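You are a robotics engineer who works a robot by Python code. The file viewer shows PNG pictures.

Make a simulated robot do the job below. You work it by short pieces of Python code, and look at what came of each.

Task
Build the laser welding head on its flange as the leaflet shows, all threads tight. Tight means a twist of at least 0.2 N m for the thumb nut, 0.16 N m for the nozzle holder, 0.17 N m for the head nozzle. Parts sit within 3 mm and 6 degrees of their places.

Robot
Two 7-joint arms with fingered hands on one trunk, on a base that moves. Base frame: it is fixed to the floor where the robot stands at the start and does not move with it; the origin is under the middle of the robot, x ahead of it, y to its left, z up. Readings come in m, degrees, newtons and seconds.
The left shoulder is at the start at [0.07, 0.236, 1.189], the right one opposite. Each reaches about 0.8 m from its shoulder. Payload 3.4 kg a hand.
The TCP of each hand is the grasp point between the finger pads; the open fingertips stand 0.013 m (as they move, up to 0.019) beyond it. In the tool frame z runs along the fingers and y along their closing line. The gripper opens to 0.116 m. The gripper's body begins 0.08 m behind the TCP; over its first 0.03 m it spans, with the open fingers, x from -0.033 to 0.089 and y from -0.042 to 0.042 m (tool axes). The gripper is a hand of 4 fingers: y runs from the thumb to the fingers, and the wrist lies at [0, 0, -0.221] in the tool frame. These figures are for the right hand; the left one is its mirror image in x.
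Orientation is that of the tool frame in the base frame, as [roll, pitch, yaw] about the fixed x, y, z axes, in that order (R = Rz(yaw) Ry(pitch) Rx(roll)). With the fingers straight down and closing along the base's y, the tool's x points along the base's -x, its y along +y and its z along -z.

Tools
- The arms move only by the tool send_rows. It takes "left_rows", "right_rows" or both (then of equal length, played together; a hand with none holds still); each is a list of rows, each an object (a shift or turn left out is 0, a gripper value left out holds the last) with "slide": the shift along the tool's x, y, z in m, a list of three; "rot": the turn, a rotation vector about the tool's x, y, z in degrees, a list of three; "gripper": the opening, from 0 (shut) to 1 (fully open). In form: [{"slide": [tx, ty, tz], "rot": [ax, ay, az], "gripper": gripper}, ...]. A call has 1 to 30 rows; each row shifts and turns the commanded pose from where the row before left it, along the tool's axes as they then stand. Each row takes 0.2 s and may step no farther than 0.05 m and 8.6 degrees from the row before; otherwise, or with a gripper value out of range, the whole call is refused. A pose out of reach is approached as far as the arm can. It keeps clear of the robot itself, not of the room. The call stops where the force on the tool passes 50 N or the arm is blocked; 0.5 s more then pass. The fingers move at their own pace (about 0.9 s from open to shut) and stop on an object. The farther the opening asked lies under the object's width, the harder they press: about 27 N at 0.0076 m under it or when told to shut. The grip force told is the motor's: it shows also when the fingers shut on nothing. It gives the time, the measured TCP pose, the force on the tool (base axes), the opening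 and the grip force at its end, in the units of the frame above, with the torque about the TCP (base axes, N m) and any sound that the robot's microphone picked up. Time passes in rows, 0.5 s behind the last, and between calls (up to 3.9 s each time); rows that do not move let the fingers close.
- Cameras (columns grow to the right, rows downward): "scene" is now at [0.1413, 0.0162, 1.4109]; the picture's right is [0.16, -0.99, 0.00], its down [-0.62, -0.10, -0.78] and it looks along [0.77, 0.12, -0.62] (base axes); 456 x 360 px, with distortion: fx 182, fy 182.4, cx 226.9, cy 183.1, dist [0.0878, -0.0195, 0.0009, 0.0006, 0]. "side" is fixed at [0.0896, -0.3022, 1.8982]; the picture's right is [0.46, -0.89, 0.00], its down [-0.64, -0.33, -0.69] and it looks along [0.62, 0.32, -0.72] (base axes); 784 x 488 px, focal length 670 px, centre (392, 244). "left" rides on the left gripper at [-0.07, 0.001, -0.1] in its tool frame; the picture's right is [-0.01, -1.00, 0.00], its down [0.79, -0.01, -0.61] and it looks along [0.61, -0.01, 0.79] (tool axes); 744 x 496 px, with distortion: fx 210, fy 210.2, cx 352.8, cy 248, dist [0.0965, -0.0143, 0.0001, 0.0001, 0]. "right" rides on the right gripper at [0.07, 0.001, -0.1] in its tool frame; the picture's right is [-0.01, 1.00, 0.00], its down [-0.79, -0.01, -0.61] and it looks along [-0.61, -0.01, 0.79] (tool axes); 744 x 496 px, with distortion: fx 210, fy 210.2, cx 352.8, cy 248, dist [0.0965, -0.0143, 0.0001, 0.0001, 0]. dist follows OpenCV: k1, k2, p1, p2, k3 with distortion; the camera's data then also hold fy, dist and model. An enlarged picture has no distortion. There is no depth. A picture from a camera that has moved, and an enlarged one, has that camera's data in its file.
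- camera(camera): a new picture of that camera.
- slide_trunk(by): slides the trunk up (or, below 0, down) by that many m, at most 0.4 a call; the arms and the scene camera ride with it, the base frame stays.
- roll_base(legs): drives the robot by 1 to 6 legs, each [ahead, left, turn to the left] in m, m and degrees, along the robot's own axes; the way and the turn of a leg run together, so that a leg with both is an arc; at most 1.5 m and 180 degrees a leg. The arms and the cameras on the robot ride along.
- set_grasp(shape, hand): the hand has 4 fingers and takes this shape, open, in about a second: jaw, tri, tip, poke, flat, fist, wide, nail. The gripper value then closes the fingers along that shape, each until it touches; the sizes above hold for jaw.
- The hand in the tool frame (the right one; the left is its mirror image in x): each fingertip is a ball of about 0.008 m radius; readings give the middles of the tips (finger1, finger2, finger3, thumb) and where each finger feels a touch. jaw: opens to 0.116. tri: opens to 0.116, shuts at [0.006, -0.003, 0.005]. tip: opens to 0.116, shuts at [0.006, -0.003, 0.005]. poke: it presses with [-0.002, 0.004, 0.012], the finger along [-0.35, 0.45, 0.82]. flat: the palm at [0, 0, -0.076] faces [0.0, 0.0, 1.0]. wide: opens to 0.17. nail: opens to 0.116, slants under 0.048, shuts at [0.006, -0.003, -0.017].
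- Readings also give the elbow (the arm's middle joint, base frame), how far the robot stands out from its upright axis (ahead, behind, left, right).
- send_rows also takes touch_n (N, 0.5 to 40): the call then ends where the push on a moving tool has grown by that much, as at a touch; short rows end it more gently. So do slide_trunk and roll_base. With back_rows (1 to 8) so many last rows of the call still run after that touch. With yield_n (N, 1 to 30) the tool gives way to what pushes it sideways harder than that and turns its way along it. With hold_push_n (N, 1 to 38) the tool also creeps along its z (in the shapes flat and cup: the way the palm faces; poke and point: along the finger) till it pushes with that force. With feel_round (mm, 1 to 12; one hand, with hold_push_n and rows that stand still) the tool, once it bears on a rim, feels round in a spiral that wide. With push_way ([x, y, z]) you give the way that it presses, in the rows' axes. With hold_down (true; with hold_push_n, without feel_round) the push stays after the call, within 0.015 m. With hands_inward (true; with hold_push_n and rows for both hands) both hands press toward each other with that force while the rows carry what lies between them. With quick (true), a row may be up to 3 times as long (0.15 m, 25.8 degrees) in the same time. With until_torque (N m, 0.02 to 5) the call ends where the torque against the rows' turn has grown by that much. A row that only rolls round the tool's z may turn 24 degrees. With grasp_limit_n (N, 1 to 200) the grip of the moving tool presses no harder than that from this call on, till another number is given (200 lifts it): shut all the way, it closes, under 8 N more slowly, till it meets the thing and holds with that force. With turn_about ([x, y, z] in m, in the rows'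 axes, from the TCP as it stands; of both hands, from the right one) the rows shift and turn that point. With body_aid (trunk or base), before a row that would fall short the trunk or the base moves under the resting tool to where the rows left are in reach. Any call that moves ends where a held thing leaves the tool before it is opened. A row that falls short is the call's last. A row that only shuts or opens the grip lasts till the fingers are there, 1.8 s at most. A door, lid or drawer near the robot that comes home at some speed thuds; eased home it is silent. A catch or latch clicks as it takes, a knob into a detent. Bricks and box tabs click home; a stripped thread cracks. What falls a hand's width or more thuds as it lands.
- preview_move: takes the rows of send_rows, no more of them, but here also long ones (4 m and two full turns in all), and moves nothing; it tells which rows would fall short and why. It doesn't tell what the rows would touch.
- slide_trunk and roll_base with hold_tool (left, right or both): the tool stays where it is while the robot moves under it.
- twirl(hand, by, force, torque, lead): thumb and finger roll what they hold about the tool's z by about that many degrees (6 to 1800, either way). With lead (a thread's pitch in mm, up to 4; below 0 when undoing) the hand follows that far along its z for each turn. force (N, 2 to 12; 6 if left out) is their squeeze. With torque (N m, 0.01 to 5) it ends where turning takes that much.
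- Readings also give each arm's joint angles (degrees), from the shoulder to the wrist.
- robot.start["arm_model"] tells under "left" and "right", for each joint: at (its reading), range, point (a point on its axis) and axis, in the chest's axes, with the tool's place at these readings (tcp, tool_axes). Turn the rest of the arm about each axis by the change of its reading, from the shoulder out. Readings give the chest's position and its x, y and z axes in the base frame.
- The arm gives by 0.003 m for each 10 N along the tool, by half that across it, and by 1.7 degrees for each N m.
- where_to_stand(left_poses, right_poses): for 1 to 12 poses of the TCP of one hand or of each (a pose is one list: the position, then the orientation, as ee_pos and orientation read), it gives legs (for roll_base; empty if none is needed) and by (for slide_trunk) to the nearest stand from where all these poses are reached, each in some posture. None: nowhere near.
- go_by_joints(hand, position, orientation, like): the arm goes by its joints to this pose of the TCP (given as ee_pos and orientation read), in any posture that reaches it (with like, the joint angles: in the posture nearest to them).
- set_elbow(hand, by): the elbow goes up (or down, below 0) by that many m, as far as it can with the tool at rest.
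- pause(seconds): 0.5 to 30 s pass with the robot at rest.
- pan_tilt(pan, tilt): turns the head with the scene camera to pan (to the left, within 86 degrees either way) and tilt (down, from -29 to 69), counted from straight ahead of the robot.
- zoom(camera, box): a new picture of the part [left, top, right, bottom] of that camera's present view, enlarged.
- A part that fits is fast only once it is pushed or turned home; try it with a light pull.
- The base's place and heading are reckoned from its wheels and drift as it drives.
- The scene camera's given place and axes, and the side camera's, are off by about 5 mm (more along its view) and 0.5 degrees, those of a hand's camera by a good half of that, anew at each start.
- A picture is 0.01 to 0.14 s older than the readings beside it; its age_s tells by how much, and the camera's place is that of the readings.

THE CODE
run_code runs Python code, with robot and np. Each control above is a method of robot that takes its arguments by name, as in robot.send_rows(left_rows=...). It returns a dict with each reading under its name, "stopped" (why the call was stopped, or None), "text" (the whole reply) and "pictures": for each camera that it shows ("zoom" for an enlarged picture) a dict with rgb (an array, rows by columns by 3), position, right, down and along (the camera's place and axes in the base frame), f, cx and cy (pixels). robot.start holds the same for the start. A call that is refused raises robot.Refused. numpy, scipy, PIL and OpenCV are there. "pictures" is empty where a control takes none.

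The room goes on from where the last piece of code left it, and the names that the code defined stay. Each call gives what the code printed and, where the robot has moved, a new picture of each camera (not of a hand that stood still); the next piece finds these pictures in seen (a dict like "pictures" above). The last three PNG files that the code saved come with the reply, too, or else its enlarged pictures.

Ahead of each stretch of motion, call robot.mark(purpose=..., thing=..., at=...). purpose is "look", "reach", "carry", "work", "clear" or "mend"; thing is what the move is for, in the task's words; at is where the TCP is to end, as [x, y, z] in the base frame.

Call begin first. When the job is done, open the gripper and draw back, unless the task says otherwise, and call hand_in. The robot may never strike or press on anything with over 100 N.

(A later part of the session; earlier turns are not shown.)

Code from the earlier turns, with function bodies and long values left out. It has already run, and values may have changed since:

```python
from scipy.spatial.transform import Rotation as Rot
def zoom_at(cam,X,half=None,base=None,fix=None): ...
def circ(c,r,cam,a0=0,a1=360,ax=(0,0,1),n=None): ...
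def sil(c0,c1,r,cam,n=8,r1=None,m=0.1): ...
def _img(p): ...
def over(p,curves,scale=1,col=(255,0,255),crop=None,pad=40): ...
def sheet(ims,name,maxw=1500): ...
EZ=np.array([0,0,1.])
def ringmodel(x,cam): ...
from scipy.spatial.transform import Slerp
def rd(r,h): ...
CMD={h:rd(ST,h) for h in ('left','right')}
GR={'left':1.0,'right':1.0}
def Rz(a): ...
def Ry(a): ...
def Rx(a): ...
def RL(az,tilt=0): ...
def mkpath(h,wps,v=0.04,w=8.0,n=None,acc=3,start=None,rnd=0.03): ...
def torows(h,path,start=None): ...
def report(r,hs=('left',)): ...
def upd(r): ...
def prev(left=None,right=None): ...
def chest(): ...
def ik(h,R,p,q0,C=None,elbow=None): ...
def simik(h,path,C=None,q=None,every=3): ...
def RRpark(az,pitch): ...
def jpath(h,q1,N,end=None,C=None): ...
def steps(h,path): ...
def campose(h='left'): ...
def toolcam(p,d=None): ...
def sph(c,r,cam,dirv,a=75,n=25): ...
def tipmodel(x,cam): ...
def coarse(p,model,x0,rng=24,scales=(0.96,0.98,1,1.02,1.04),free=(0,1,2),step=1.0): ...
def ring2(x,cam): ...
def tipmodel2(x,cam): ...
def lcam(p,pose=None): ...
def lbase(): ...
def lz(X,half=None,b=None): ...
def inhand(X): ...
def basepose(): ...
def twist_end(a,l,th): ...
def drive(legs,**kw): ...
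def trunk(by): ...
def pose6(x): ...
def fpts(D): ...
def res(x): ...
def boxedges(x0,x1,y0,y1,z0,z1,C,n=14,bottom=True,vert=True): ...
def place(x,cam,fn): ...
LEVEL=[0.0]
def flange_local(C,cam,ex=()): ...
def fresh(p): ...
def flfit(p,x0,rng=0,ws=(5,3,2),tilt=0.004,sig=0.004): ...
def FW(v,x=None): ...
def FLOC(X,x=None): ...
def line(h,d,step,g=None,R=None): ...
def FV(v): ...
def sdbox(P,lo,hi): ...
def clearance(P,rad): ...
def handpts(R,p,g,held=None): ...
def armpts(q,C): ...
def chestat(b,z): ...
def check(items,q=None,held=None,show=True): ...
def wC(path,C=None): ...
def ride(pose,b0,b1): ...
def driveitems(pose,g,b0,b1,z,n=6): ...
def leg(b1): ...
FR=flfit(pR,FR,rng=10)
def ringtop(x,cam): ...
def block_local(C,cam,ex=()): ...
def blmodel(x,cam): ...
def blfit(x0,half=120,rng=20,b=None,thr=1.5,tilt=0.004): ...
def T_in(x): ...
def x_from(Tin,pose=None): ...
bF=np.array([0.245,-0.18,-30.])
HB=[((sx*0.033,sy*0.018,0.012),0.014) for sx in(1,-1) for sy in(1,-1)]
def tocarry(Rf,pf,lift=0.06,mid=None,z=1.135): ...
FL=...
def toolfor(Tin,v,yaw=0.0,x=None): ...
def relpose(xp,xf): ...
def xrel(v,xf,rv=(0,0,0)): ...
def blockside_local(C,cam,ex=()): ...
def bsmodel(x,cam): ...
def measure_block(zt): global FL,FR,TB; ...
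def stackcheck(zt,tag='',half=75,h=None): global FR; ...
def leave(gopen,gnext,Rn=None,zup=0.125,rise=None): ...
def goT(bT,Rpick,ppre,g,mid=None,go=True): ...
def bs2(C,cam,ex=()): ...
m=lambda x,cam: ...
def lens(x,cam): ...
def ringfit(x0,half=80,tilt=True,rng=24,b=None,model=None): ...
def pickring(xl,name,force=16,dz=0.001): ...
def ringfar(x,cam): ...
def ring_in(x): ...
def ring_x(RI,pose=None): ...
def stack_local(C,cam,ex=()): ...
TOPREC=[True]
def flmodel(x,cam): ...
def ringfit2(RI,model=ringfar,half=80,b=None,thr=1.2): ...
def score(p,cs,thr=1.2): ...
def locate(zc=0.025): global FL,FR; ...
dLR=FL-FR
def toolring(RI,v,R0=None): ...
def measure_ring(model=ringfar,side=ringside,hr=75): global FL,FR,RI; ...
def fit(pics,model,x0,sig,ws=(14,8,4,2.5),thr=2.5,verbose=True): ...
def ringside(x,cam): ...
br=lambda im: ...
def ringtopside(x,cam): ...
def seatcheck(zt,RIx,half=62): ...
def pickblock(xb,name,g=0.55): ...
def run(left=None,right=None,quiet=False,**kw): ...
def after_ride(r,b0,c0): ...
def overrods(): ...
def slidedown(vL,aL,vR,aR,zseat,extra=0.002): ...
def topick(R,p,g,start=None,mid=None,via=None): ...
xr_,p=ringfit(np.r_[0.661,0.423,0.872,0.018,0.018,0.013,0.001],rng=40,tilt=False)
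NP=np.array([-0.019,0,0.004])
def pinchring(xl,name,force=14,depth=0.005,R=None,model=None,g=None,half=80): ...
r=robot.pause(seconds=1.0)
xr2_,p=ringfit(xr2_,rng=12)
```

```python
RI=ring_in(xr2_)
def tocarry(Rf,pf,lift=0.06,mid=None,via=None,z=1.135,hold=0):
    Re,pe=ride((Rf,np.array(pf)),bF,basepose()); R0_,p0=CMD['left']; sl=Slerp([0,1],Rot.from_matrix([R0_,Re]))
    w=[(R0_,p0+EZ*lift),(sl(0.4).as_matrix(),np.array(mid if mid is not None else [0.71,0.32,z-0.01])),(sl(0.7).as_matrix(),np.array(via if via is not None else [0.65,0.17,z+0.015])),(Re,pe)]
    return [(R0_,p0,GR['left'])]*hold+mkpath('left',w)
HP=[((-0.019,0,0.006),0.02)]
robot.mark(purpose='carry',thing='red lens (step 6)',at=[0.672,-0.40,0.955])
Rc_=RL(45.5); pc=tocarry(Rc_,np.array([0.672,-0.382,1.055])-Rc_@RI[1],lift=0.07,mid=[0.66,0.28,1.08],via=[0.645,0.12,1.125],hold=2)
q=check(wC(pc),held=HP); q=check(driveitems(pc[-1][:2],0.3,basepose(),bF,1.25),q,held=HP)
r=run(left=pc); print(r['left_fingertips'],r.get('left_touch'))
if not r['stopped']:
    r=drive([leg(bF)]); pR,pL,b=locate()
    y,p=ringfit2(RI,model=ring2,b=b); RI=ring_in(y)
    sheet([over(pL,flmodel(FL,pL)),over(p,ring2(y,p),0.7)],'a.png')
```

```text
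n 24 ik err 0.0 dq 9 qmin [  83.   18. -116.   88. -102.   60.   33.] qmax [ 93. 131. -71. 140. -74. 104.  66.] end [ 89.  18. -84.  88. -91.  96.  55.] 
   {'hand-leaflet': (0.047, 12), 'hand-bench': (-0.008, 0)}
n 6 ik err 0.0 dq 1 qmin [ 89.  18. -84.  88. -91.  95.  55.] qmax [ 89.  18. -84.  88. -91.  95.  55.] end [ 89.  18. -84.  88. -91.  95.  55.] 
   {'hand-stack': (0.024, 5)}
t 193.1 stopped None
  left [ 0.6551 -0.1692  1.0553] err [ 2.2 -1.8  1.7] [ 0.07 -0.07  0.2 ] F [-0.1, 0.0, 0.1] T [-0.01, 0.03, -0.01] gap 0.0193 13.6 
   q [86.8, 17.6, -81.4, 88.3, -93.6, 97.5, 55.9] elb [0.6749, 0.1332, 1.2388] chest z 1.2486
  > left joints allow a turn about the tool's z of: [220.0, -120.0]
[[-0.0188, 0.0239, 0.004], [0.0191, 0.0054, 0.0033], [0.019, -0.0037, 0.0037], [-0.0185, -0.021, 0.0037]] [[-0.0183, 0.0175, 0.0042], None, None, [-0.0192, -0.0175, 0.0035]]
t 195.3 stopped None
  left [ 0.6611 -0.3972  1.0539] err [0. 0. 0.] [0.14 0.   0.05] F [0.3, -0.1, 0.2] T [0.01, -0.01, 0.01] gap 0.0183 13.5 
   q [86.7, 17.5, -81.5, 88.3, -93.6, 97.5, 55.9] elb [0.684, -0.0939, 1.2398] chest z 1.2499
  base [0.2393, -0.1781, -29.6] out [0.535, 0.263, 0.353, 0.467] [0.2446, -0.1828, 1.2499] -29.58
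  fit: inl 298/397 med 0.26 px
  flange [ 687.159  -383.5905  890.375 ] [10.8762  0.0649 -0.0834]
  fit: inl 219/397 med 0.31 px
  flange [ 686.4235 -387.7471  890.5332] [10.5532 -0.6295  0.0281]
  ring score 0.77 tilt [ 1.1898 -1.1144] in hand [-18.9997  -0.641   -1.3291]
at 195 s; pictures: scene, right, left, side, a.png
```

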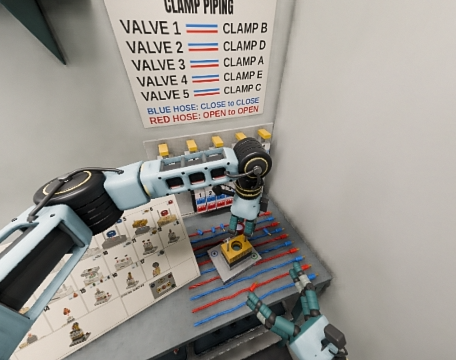

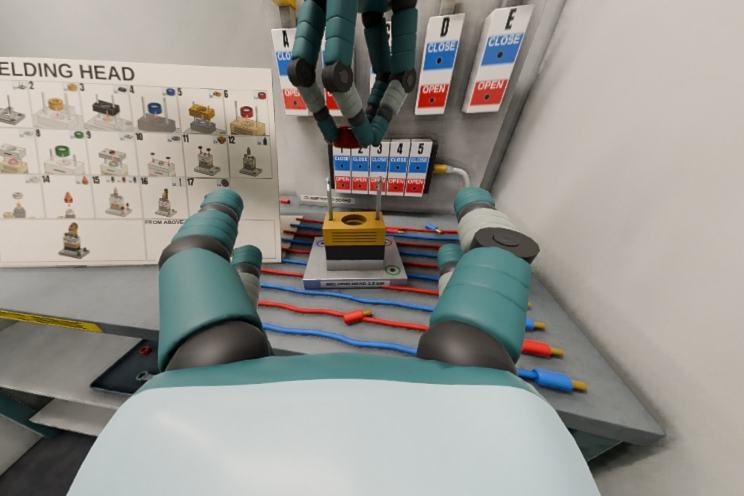

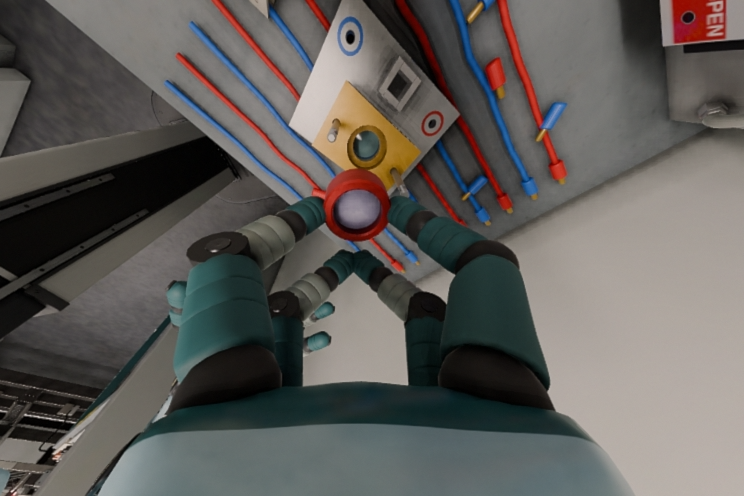

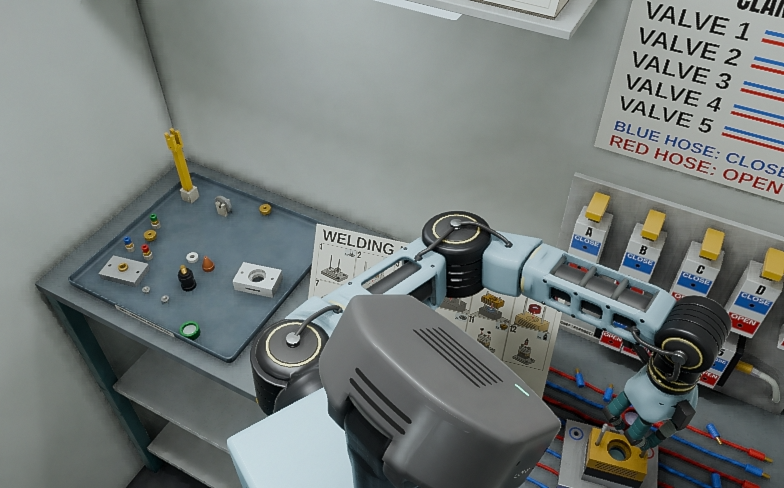

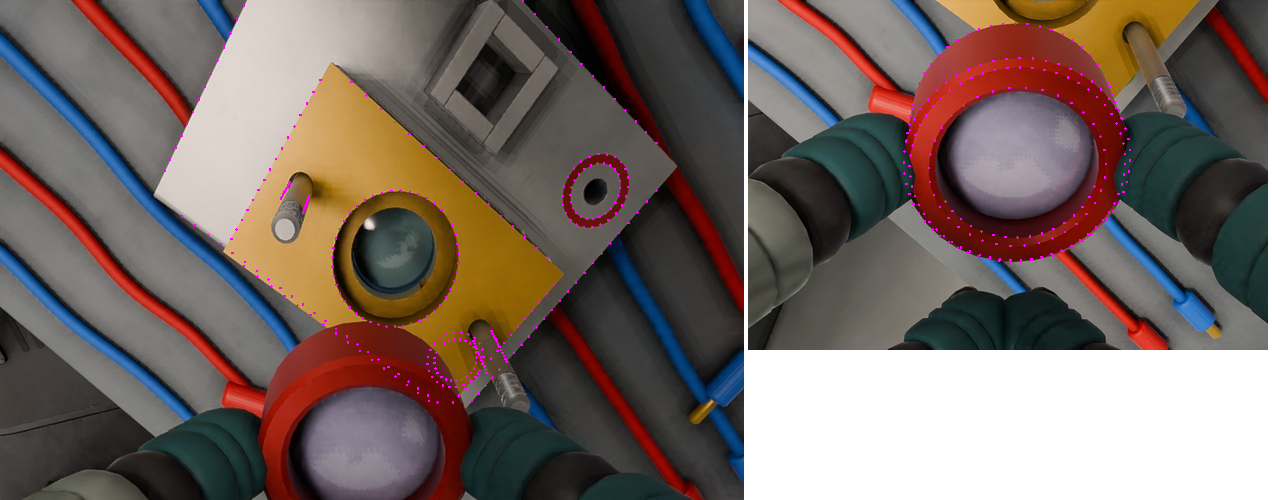

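```python
TOPOFF=np.array([0.0,0.0005,np.radians(-0.45)])
def stack_local(C,cam,ex=()):
    o=flange_local(C,cam); z=LEVEL[0]; t=np.array(ex) if len(ex) else TOPOFF
    if z>0:
        tp=boxedges(-.027,.027,-.042,.042,z-TOPH[0],z,C,n=18,bottom=False,vert=True)
        if TOPREC[0]: tp.append(circ((0,0,z),TOPR[0],cam,0,352,n=45))
        M=Rz(np.degrees(t[2])); o+=[c@M.T+[t[0],t[1],0] for c in tp]
    return o
TOPH=[0.026];TOPR=[0.0184]
def flfit(p,x0,rng=0,ws=(5,3,2),tilt=0.003,sig=0.004):
    fresh(p); x=np.r_[np.array(x0[:6],float),TOPOFF]
    if rng: x=coarse(p,flmodel,x,rng=rng,scales=(0.98,0.99,1,1.01,1.02))
    x=fit([p],flmodel,x,[sig,sig,sig,0.02,tilt,tilt,0.0002,0.0002,0.004],ws=ws,thr=2.0,verbose=False); print('  flange',x[:3]*1000,np.degrees(x[3:6]),'top',x[6:8]*1000,'sc %.2f'%score(p,flmodel(x,p))); return x
def level0(x): x=np.array(x,float); x[4:6]=0; return x
def measure_ring(model=ring2,side=ringside,hr=70,hl=150):
    global FL,FR,RI
    b=lbase(); pL=lz(FW([0,0.0,LEVEL[0]*0.8]),half=hl,b=b); FL=flfit(pL,level0(FL),rng=8)
    y,p=ringfit2(RI,model=model,b=b); RI=ring_in(y); Rf=pose6(FL)[0]; ax=Rf.T@np.r_[y[7:],1]; vL=FLOC(y[:3])-np.r_[FL[6:8],0]; bot=vL-ax/np.linalg.norm(ax)*y[4]
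    print('left cam: ring top',vL*1000,'bottom',bot*1000,'tilt',np.degrees(ax[:2]))
    pR=zoom_at('right',FW([0,0,LEVEL[0]*0.75],FR),half=hr); FR=flfit(pR,FR,rng=8); Rr=pose6(FR)[0]; a2=Rr@ax
    x=np.r_[xrel(vL+np.r_[FR[6:8],0],FR)[:3],y[3:7],a2[:2]/a2[2]]; x=fit([pR],side,x,[0.0002,0.001,0.001,0,0,0,0,0.005,0.01],ws=(4,3,2),thr=1.5)
    a2=Rr.T@np.r_[x[7:],1]; vR=FLOC(x[:3],FR)-np.r_[FR[6:8],0]; botR=vR-a2/np.linalg.norm(a2)*y[4]; print('right cam: ring top',vR*1000,'bottom',botR*1000,'tilt',np.degrees(a2[:2]))
    return bot,botR,ax,a2,[over(pL,flmodel(FL,pL)+model(y,pL)),over(pR,flmodel(FR,pR)+side(x,pR))]
def locate(zc=None):
    global FL,FR
    zc=LEVEL[0]*0.5 if zc is None else zc
    pR=zoom_at('right',FW([0,0,zc],FR),half=90); FR=flfit(pR,FR,rng=30)
    b=lbase(); pL=lz(FW([0,0.0,LEVEL[0]*0.6]),half=140,b=b); FL=flfit(pL,level0(FR[:6]+dLR),rng=24); return pR,pL,b
dLR=np.array([-0.001,-0.004,0.0005,-0.005,0,0])
pR,pL,b=locate()
zt=LEVEL[0]+0.018+0.006; o=FL[6:8]
w=[toolring(RI,[o[0],o[1],0.138]),toolring(RI,[o[0],o[1],zt])]
pl=mkpath('left',w,v=0.010,w=2,rnd=0.008,acc=2); r=run(left=pl,touch_n=4); print(r.get('left_touch'))
bot,botR,ax,a2,ims=measure_ring(); sheet(ims,'a.png')
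```

```text
flange [ 687.2443 -383.6181  890.3718] [10.8972  0.0948 -0.1048] top [0.0678 0.5651] sc 0.83
  flange [ 686.5006 -387.933   890.7492] [10.559  -0.3814  0.1295] top [-0.2011  0.5011] sc 0.68
t 199.5 stopped None
  left [ 0.6749 -0.3993  0.9655] err [2.3 0.9 0. ] [-0.02 -0.17  0.15] F [-0.2, 0.4, 1.3] T [-0.01, 0.03, 0.02] gap 0.0183 14.0 
   q [79.0, 18.4, -87.2, 86.7, -101.8, 87.3, 53.7] elb [0.6804, -0.0879, 1.1984] chest z 1.2495
  > left joints allow a turn about the tool's z of: [220.0, -120.0]
[[-0.018, 0.0172, 0.0032], None, None, [-0.0189, -0.0178, 0.0051]]
  flange [ 685.9332 -389.1111  890.8732] [10.5591 -0.3294 -0.0228] top [-0.2672  0.4793] sc 0.55
  ring score 0.78 tilt [-0.0064  0.2517] in hand [-19.0505  -0.6602  -1.4088]
left cam: ring top [ 1.0931  1.1612 75.9617] bottom [ 1.0734  1.1866 57.9617] tilt [ 0.0626 -0.0808]
  flange [ 688.9151 -382.9203  891.8564] [10.8258  0.0227 -0.1927] top [-0.0234  0.4738] sc 0.64
  fit: inl 53/117 med 0.19 px
right cam: ring top [ 1.1333  1.2    76.2   ] bottom [ 1.1386  1.1602 58.2001] tilt [-0.0169  0.1268]
at 200 s; pictures: scene, left, side, a.png
```

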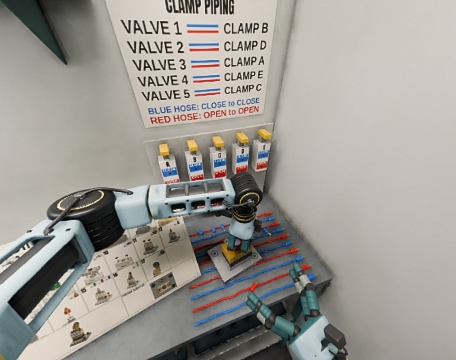

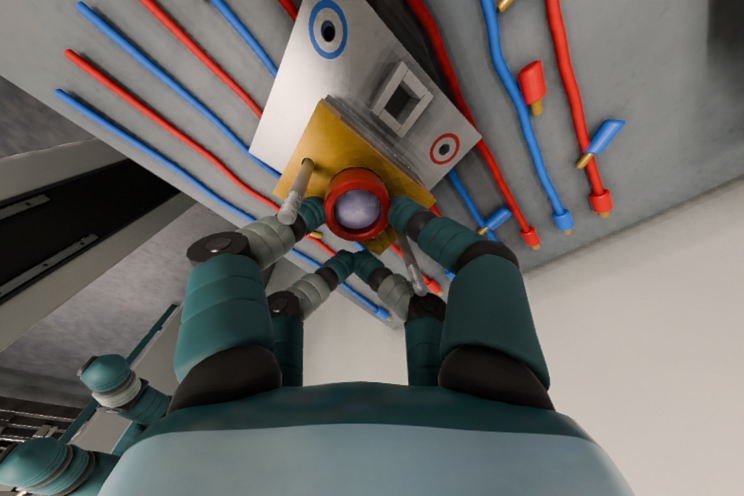

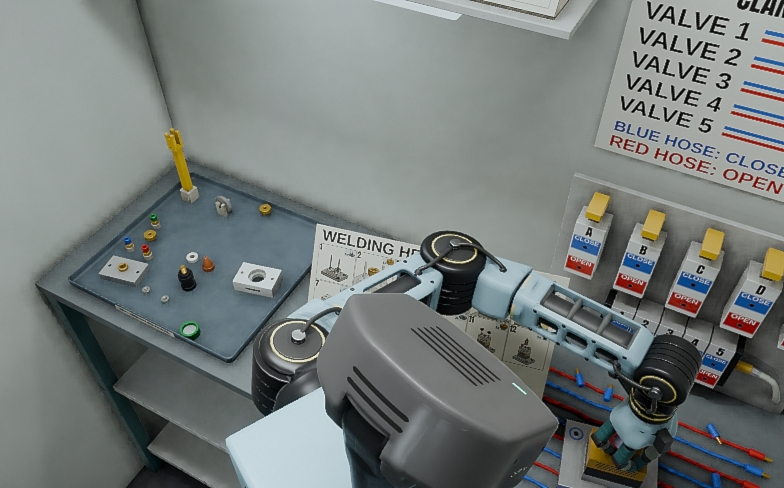

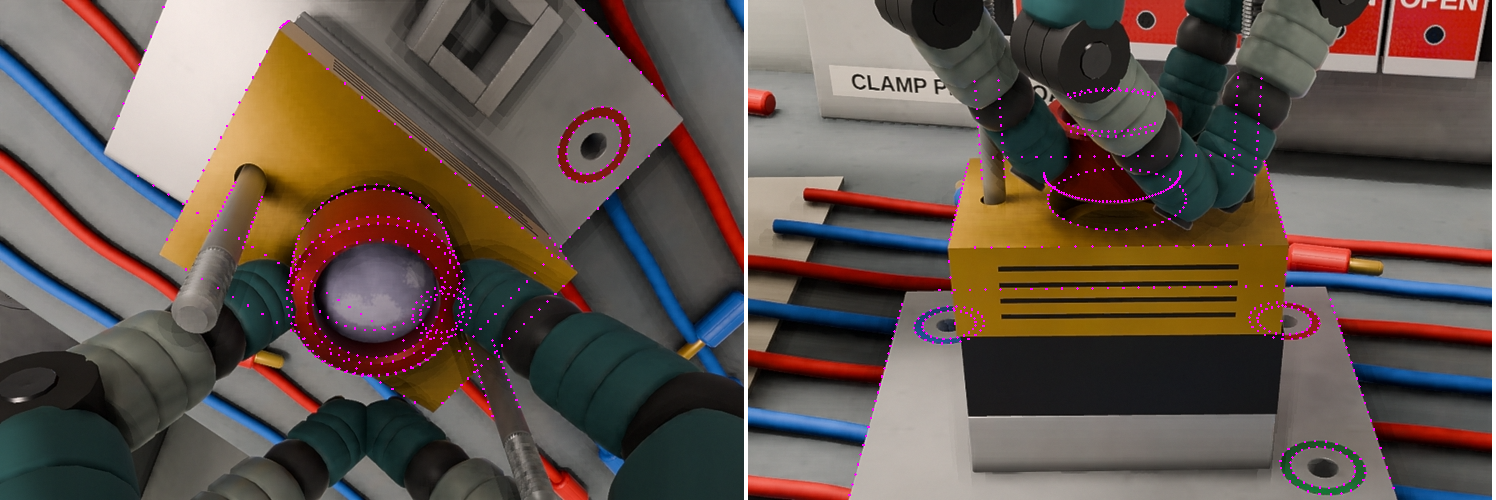

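```python
def ringdown(bot,botR,depth=0.006,touch=3):
    R0_,p0=CMD['left']; d=np.array([-bot[0],-(0.4*bot[1]+0.6*botR[1]),0]); p1=p0+FV(d); gap=(bot[2]+botR[2])/2-LEVEL[0]
    ds=[0.0005,0.0015,0.0028]+list(np.arange(0.004,gap+depth,0.001))
    r=run(left=[(R0_,p1-EZ*a,0.0) for a in ds],touch_n=touch); dn=(p0-CMD['left'][1])[2]; print('inserted about %.1f mm'%((dn-gap)*1000)); return r,dn-gap
r,ins=ringdown(bot,botR)
bot,botR,ax,a2,ims=measure_ring(); sheet([ims[1]],'a.png')
```

```text
t 202.6 stopped stopped in row 12 (left hand): the force on the tool changed by as much as was asked; the commanded pose now lies on the row's line, as far along as the tool got
  left [ 0.6732 -0.4018  0.9552] err [ 1.4 -0.3  0. ] [-0.02 -0.17  0.15] F [0.7, 0.4, -0.6] T [0.01, 0.01, 0.0] gap 0.0182 13.9 
   q [78.2, 17.9, -87.8, 85.9, -102.6, 86.3, 53.7] elb [0.6794, -0.0918, 1.1977] chest z 1.2494
  > left joints allow a turn about the tool's z of: [220.0, -120.0]
  > stopped in row 12 (left hand): the force on the tool changed by as much as was asked; the commanded pose now lies on the row's line, as far along as the tool got
inserted about 4.2 mm
  flange [ 685.8623 -388.589   890.425 ] [10.5532 -0.3237 -0.0084] top [-0.2592  0.4864] sc 0.54
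  ring score 0.78 tilt [0.0484 0.4948] in hand [-19.0055  -0.4651  -1.3528]
left cam: ring top [-0.1837 -0.348  66.0393] bottom [-0.2297 -0.3963 48.0394] tilt [0.1466 0.1539]
  flange [ 688.8434 -382.888   891.8121] [10.828   0.0221 -0.1735] top [-0.0548  0.4795] sc 0.57
  fit: inl 38/117 med 0.77 px
right cam: ring top [-0.2416 -0.4697 66.3102] bottom [-0.2364 -0.599  48.3107] tilt [-0.0166  0.4117]
at 203 s; pictures: scene, left, side, a.png
```

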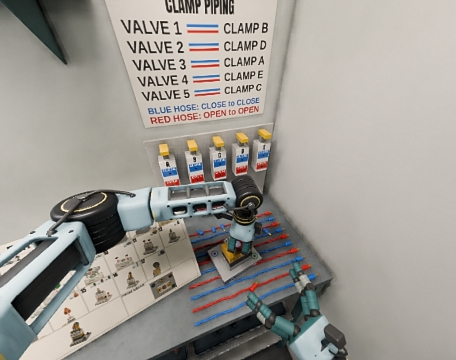

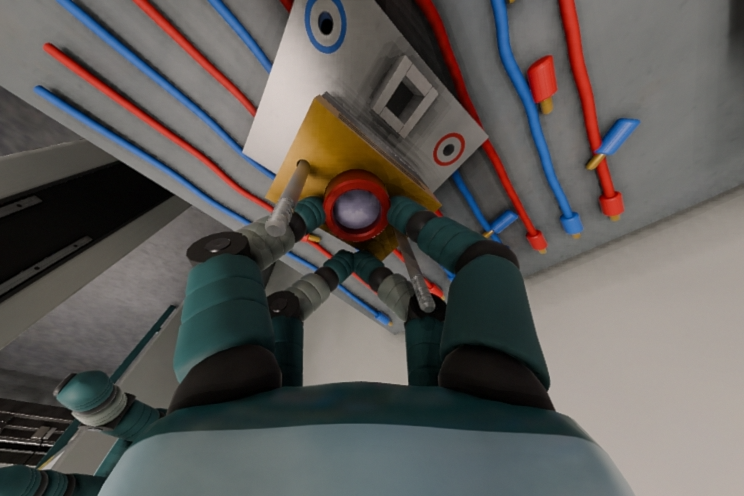

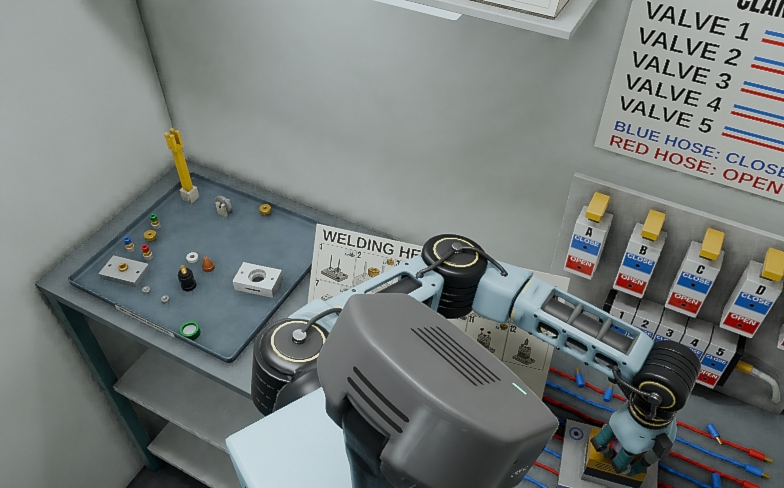

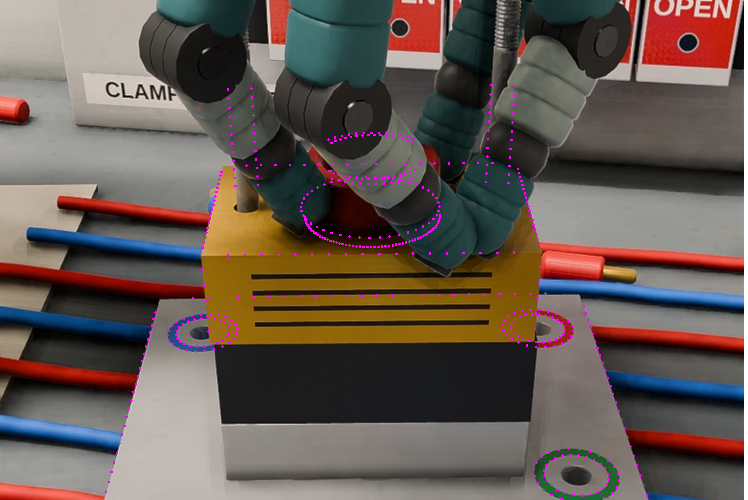

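```python
robot.mark(purpose='clear',thing='red lens (step 6)',at=[0.635,-0.28,1.105])
R0_,p0=CMD['left']
pa=leave(0.39,0.6,RL(80),zup=0.115); pa=[pa[0],(R0_,p0+EZ*0.001,0.39)]+pa[1:]; r=run(left=pa)
def seatcheck(zt,RIx,half=62,model=None):
    model=model or ringtop2
    pR=zoom_at('right',FW([0,0,zt-0.015],FR),half=half); F2=flfit(pR,FR,rng=8)
    x=np.r_[xrel([F2[6],F2[7],zt],F2)[:3],RIx,0,0.0]; x=coarse(pR,model,x,rng=14,scales=(1,),free=(1,2)); x=fit([pR],model,x,[0,0.002,0.002,0,0,0,0,0.03,0.03],ws=(3,2),thr=1.2); v=FLOC(x[:3],F2); print('seat',v*1000,np.degrees(x[7:]))
    return br(over(pR,model(x,pR),1.3,crop=True,pad=110)),v[2]
def ringtop2(x,cam): return ring2(x,cam)[:3]
im,zz=seatcheck(0.061,RI[2]); sheet([im],'a.png')
if abs(zz-0.061)<0.001:
    robot.mark(purpose='reach',thing='white block (step 7)',at=[0.762,0.358,0.879])
    r=robot.set_grasp(shape='jaw',hand='left'); upd(r); GR['left']=1.0
    bT=np.array([0.235,0.02,-30.]); check(driveitems(CMD['left'],1.0,basepose(),bT,1.25)); r=drive([leg(bT)])
    pb=topick(RL(102.6),np.array([0.764,0.357,0.935]),0.56,via=[0.645,0.12,1.135],mid=[0.68,0.29,1.10]); check(wC(pb))
```

```text
t 207.4 stopped None
  left [ 0.6358 -0.2802  1.1052] err [ 0.8 -0.2  0.2] [ 0.03 -0.41 -0.  ] F [-0.2, -0.3, 0.9] T [0.05, -0.02, -0.01] gap 0.0696 0.0 
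   q [93.2, 39.9, -79.0, 116.7, -82.2, 100.6, 97.3] elb [0.6978, 0.0105, 1.2683] chest z 1.2486
  > left joints allow a turn about the tool's z of: [270.0, -70.0]
  flange [ 688.9197 -382.8634  891.6947] [10.809   0.0657 -0.229 ] top [0.0969 0.4706] sc 0.59
  fit: inl 131/154 med 0.20 px
seat [-0.0151 -0.1083 60.619 ] [-0.2352 -0.0505]
n 6 ik err 0.0 dq 2 qmin [ 93.  40. -79. 115. -82. 100.  95.] qmax [ 93.  40. -79. 115. -82. 100.  95.] end [ 93.  40. -79. 115. -82. 100.  95.] 
   {}
t 210.7 stopped None
  left [ 0.633  -0.079   1.1049] err [0. 0. 0.] [ 0.38 -0.17 -0.04] F [-0.6, 0.5, 0.2] T [0.03, -0.03, -0.02] gap 0.1155 0.1 
   q [93.3, 39.8, -79.0, 116.7, -82.0, 100.7, 97.4] elb [0.6902, 0.2145, 1.2693] chest z 1.2495
  base [0.2396, 0.0237, -29.4] out [0.471, 0.263, 0.454, 0.465] [0.241, 0.0195, 1.2495] -29.48
n 18 ik err 0.0 dq 9 qmin [  85.   43. -103.  105.  -93.   72.   38.] qmax [ 95. 120. -71. 138. -72. 106.  96.] end [  85.  109. -103.  105.  -93.   72.   38.] 
   {'hand-leaflet': (0.028, 8)}
at 211 s; pictures: scene, right, left, side, a.png
```

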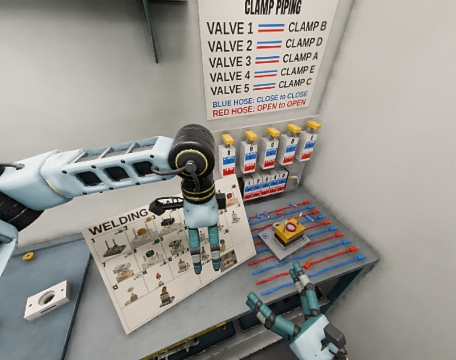

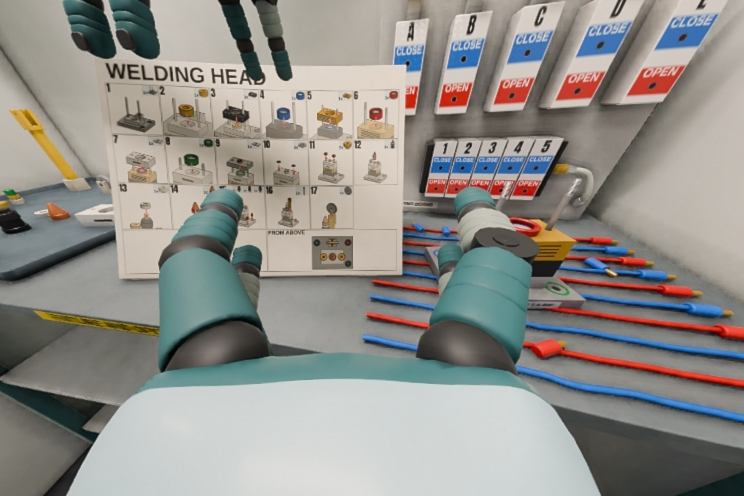

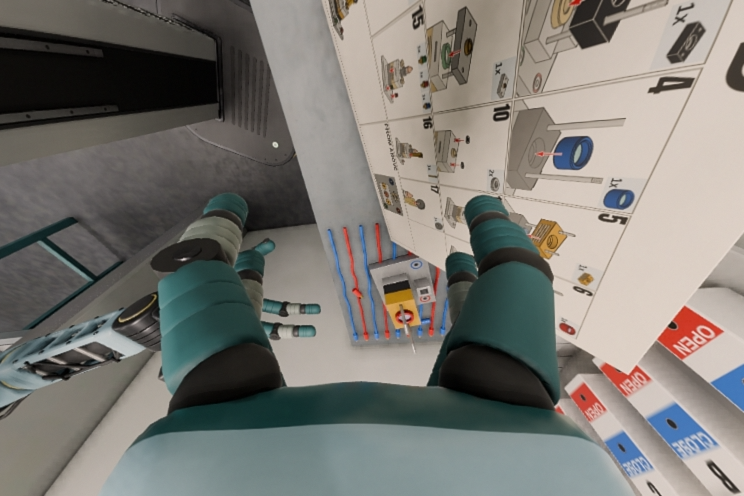

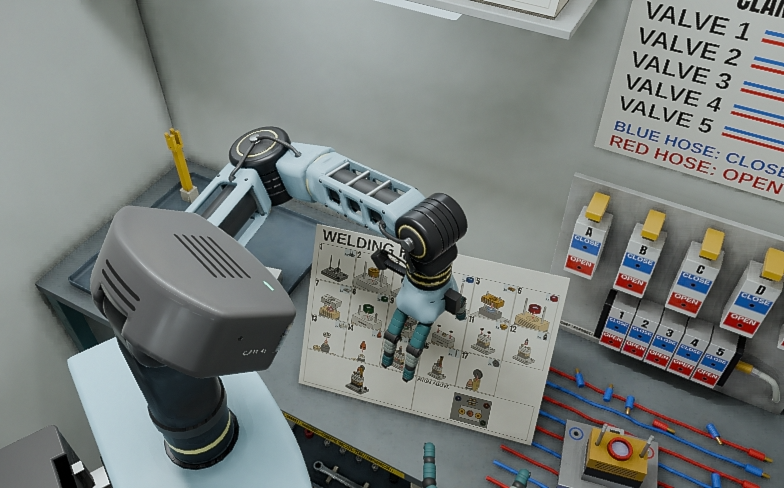

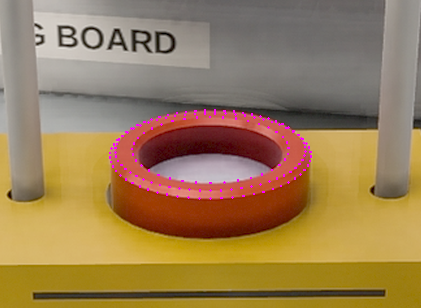

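```python
pb=topick(RL(102.6),np.array([0.764,0.357,0.935]),0.56,via=[0.645,0.12,1.14],mid=[0.67,0.29,1.115]); check(wC(pb)); r=run(left=pb,quiet=True)
xw,p=blfit(np.r_[0.764,0.357,0.88,np.radians(12.6),0,0],half=110,rng=36); sc=score(p,blmodel(xw,p)); print(sc); ims=[over(p,blmodel(xw,p),0.7)]
if sc>0.6:
    xw2,p,ok=pickblock(xw,'white block (step 7)')
    if ok:
        TB=T_in(xw2)
        robot.mark(purpose='carry',thing='white block (step 7)',at=[0.685,-0.387,0.967])
        pc=tocarry(RL(100.5),[0.668,-0.38,1.07],lift=0.07,mid=[0.68,0.30,1.115],via=[0.645,0.13,1.145]); q=check(wC(pc),held=HB); q=check(driveitems(pc[-1][:2],0.45,basepose(),bF,1.25),q,held=HB)
        r=run(left=pc,quiet=True)
        if not r['stopped']:
            r=drive([leg(bF)]); TOPREC[0]=False
            pR,pL,b=locate(); xb4,p=blfit(x_from(TB),b=b,rng=10); TB=T_in(xb4)
            vL,aL,vR,aR,ims=overrods()
sheet(ims,'a.png')
```

```text
n 18 ik err 0.0 dq 9 qmin [  86.   43. -104.  105.  -93.   73.   38.] qmax [ 96. 121. -71. 138. -71. 107.  96.] end [  86.  109. -104.  105.  -93.   73.   38.] 
   {'hand-leaflet': (0.037, 8)}
  fit: inl 181/181 med 0.24 px
  block [765.6545 352.9131 878.4541] [12.3425 -0.3384  0.0976] in hand [ 4.3494 -0.7232 56.5459]
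0.994475138121547
  fit: inl 145/181 med 0.19 px
  block [764.8482 352.9175 879.5362] [12.063  -0.26    0.2299] in hand [-0.1766  0.7867 -2.5821]
t 218.6 stopped None
  left [0.7628 0.3537 0.8787] err [-2.   0.8  0.7] [ 0.16 -0.27 -0.06] F [0.1, 0.0, 0.2] T [-0.04, 0.03, 0.04] gap 0.0481 26.8 
   q [69.7, 104.3, -100.1, 102.7, -92.1, 59.6, 40.0] elb [0.5205, 0.449, 1.2561] chest z 1.2446
  > left joints allow a turn about the tool's z of: [210.0, -130.0]
[[-0.0198, 0.0269, 0.0037], [0.0192, 0.0272, 0.0055], [0.0194, -0.0272, 0.0054], [-0.0193, -0.027, 0.0044]]
  fit: inl 145/181 med 0.26 px
  block [764.9944 352.786  880.5083] [11.8834 -0.2249  0.0734] in hand [ 0.1591 -0.1155 -2.4721]
n 22 ik err 0.0 dq 10 qmin [ 70.  21. -99.  91. -95.  62.  39.] qmax [ 85. 121. -55. 137. -69. 109. 113.] end [ 85.  21. -76.  91. -95. 103. 110.] 
   {'hand-leaflet': (0.039, 9), 'hand-bench': (0.01, 0)}
n 6 ik err 0.0 dq 1 qmin [ 84.  21. -76.  91. -95. 102. 109.] qmax [ 84.  21. -76.  91. -95. 102. 109.] end [ 84.  21. -76.  91. -95. 102. 109.] 
   {'hand-stack': (0.04, 4)}
t 226.4 stopped None
  left [ 0.6707 -0.3766  1.0693] err [0. 0. 0.] [ 0.16 -0.28 -0.04] F [-0.4, -0.5, -3.1] T [0.03, 0.01, 0.0] gap 0.0477 27.2 
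   q [85.9, 22.0, -78.5, 93.4, -93.5, 100.2, 111.2] elb [0.6905, -0.0758, 1.2405] chest z 1.2534
  base [0.2457, -0.1808, -29.7] out [0.531, 0.263, 0.376, 0.466] [0.251, -0.1839, 1.2534] -29.51
  flange [ 686.8041 -385.9316  891.0115] [10.802   0.0459 -0.1   ] top [0.0468 0.6029] sc 0.79
  flange [ 685.1451 -390.2553  891.1038] [10.6509 -0.1951 -0.0867] top [-0.1603  0.5733] sc 0.40
  fit: inl 150/181 med 0.29 px
  block [ 670.8111 -377.0252 1071.7817] [10.9626  0.147  -0.1718] in hand [ 0.4386 -0.0276 -2.4817]
  flange [ 685.1307 -391.5321  891.066 ] [10.7401 -0.3944  0.0462] top [-0.3273  0.4846] sc 0.50
  fit: inl 150/181 med 0.25 px
  block [ 684.8469 -389.7981 1033.1373] [10.6836 -0.161  -0.122 ] in hand [ 0.4179 -0.0341 -2.5163]
left cam: block in flange [ -0.0704   0.7785 142.0801] [ 0.2334 -0.168  -0.057 ]
  flange [ 687.6031 -385.7908  891.0151] [10.8352  0.0539 -0.1455] top [0.05   0.6304] sc 0.75
  fit: inl 100/130 med 0.14 px
right cam: block in flange [ -0.2894   0.7832 141.8309] [ 0.163  -0.2626 -0.0682]
at 228 s; pictures: scene, right, left, side, a.png
```

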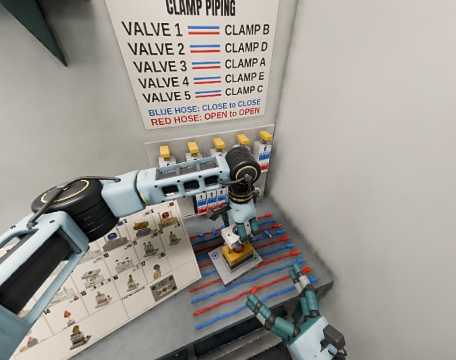

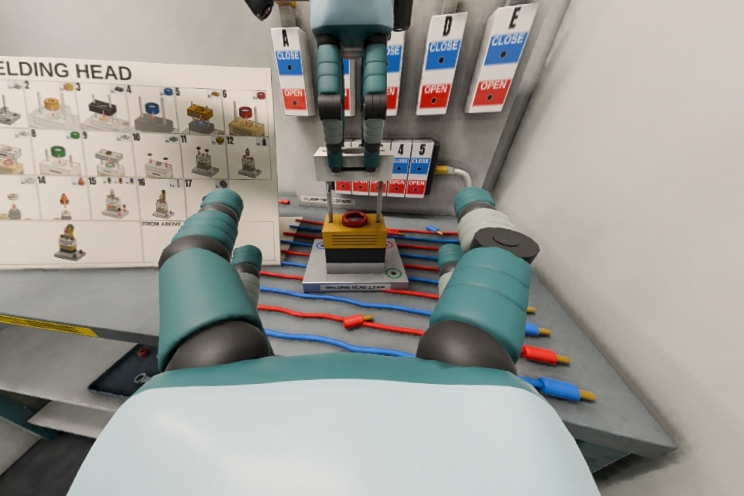

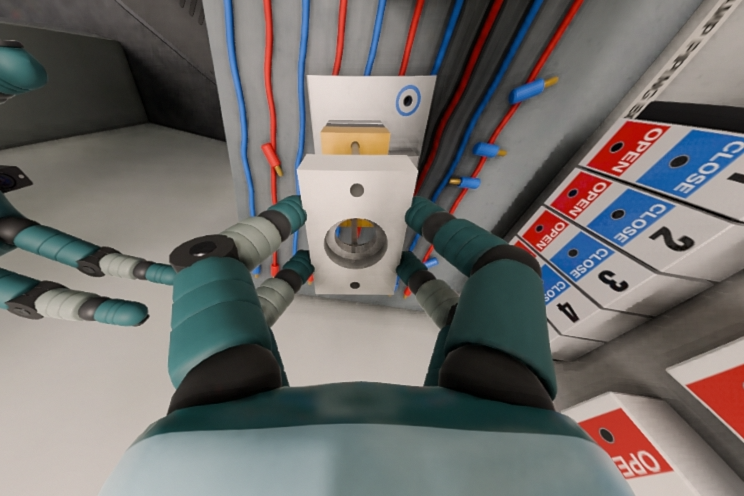

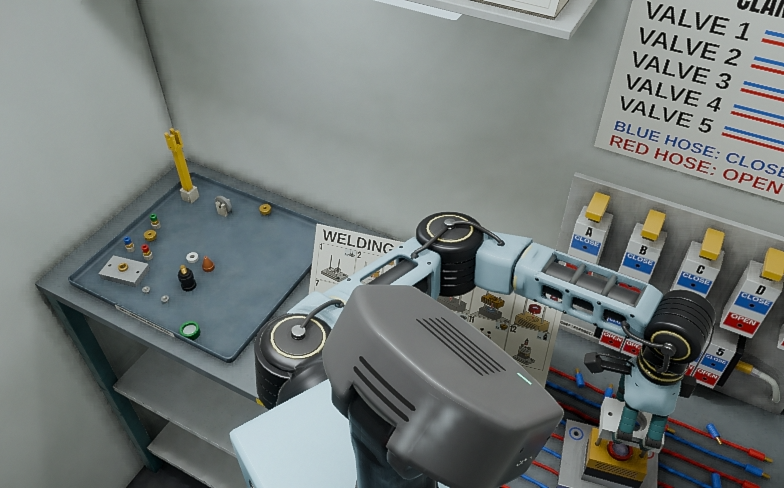

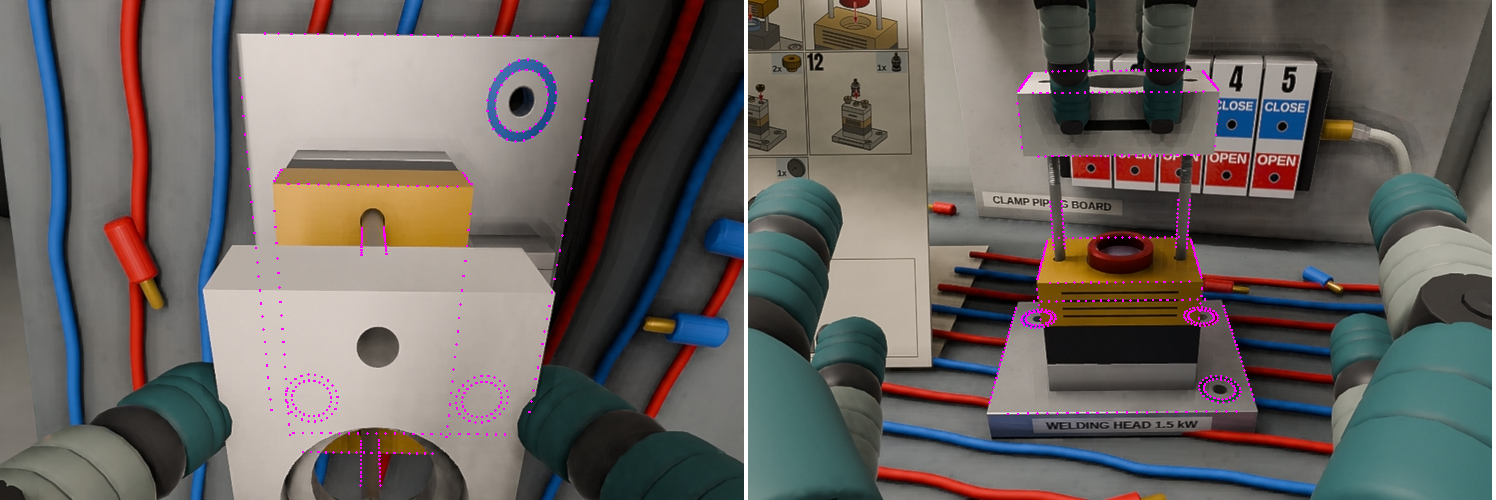

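```python
vv=vL.copy(); vv[1]=0.7*vR[1]; v2=vR.copy(); v2[1]*=0.7
r,zt=slidedown(vv,aL,v2,aR,0.078)
pZ=zoom_at('right',FW([0,0,0.045],FR),half=90); F2=flfit(pZ,FR,rng=6)
x=fit([fresh(pZ)],bsmodel,xrel([0,0,0.078],F2),[.0003,.002,.002,.005,.005,.005],ws=(5,3,2),thr=1.5); vv,aa=relpose(x,F2); print(vv,aa)
ims=[over(pZ,bsmodel(x,pZ),0.8)]
if abs(vv[2]-78)<0.7:
    robot.mark(purpose='clear',thing='white block (step 7)',at=[0.635,-0.28,1.105])
    pa=leave(0.56,0.42,RL(100),zup=0.115); r=run(left=pa,quiet=True)
    LEVEL[0]=0.078; TOPREC[0]=True; TOPOFF[:]=[0,vv[1]/1000,np.radians(aa[2])]; ims.append(stackcheck(0.078,'white',half=90))
sheet(ims,'a.png')
```

```text
t 232.4 stopped None
  left [ 0.685  -0.3878  0.9662] err [0.1 2.6 1.7] [ 0.16 -0.06 -0.19] F [0.5, -1.2, 0.7] T [0.01, 0.1, 0.02] gap 0.0478 27.4 
   q [77.3, 20.0, -85.3, 86.7, -102.2, 89.5, 106.4] elb [0.6837, -0.0831, 1.1963] chest z 1.253
  > left joints allow a turn about the tool's z of: [280.0, -70.0]
down 66.1, top now about 76.0
  flange [ 687.4294 -385.5544  891.1653] [10.7626 -0.0434 -0.0381] top [0.3207 0.4243] sc 0.60
  fit: inl 106/130 med 0.07 px
[ 0.1426  0.2322 78.1777] [ 0.0654 -0.029  -0.0893]
  flange [ 687.461  -385.7543  891.2651] [10.7912  0.0736 -0.0589] top [0.2866 0.4378] sc 0.83
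  fit: inl 127/130 med 0.07 px
white top in flange [ 0.0661  0.4546 78.1162] [-0.0235 -0.0571 -0.1784]
at 236 s; pictures: scene, left, side, a.png
```

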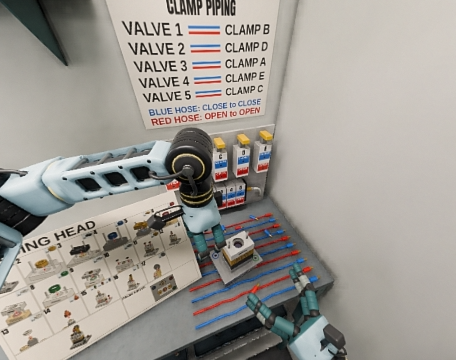

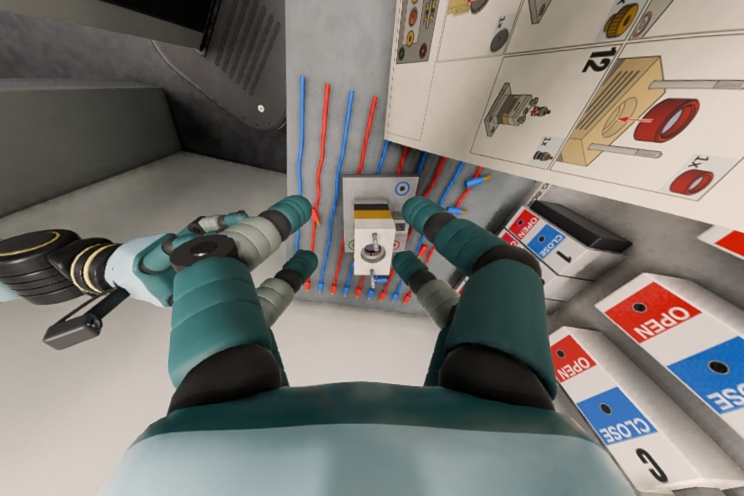

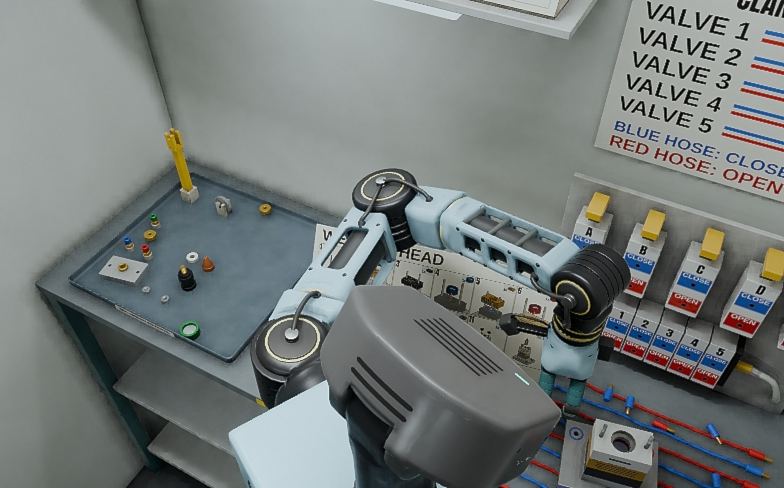

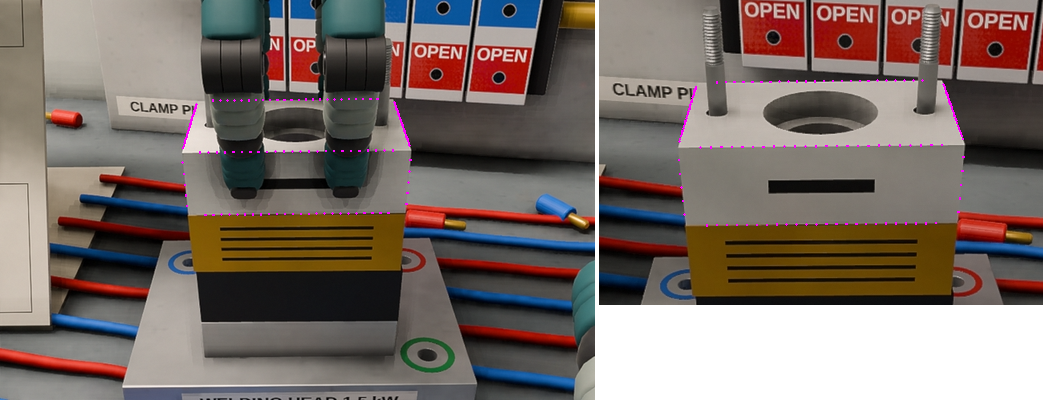

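```python
TOPOFF[:]=[0.0001,0.00045,np.radians(-0.18)]
robot.mark(purpose='reach',thing='green window ring (step 8)',at=[0.58,0.40,0.872])
bT=np.array([0.17,0.03,-30.]); check(driveitems(CMD['left'],0.42,basepose(),bT,1.25)); r=drive([leg(bT)])
Rn=RL(0); pb=topick(Rn,np.array([0.60,0.399,0.92])-Rn@NP,0.42,via=[0.60,0.12,1.09],mid=[0.595,0.28,1.04]); q=check(wC(pb)); r=run(left=pb)
xg_,p=ringfit(np.r_[0.60,0.399,0.872,0.018,0.018,0.014,0.001],rng=40,tilt=False)
x=fit([p],ring2,xg_,[.004,.004,.004,0,.002,.001,.0003,.003,.003],ws=(5,3,2)); print(x*1000); xg_=x
sheet([over(p,ring2(xg_,p))],'a.png')
```

```text
n 6 ik err 0.0 dq 2 qmin [ 89.  40. -75. 117. -84. 103. 117.] qmax [ 89.  40. -75. 117. -84. 103. 117.] end [ 89.  40. -75. 117. -84. 103. 117.] 
   {}
t 237.7 stopped None
  left [ 0.5615 -0.066   1.1056] err [0. 0. 0.] [-0.06 -0.21  0.2 ] F [-0.2, 0.1, 0.1] T [0.01, -0.02, 0.05] gap 0.0487 0.1 
   q [89.5, 40.1, -75.4, 118.4, -83.7, 102.8, 118.6] elb [0.626, 0.222, 1.2592] chest z 1.253
  base [0.175, 0.0261, -29.7] out [0.45, 0.263, 0.458, 0.464] [0.1763, 0.0291, 1.253] -29.51
n 18 ik err 0.0 dq 15 qmin [  79.   43. -107.  119.  -98.   66.  -70.] qmax [ 89. 137. -71. 141. -81. 103. 115.] end [  80.  133. -107.  124.  -98.   66.  -69.] 
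   {}
t 242.6 stopped None
  left [0.5811 0.3962 0.9243] err [ 0.1 -2.8  0.3] [ 0.1 -0.4  0.2] F [0.3, 0.3, 0.3] T [0.0, -0.02, -0.01] gap 0.0487 0.1 
   q [77.4, 133.0, -106.1, 125.1, -98.1, 64.1, -67.5] elb [0.3174, 0.4705, 1.2815] chest z 1.2516
  > left joints allow a turn about the tool's z of: [100.0, -250.0]
  fit: inl 151/203 med 0.21 px
  ring [597.2858 398.1876 872.3933] tilt [0.2486 0.1667] in hand [-16.2858  -0.8124  51.6067]
  fit: inl 165/203 med 0.19 px
[597.2922 398.1976 872.3769  18.      17.867   14.3508   0.9964   5.2947   4.9507]
at 243 s; pictures: scene, right, left, side, a.png
```

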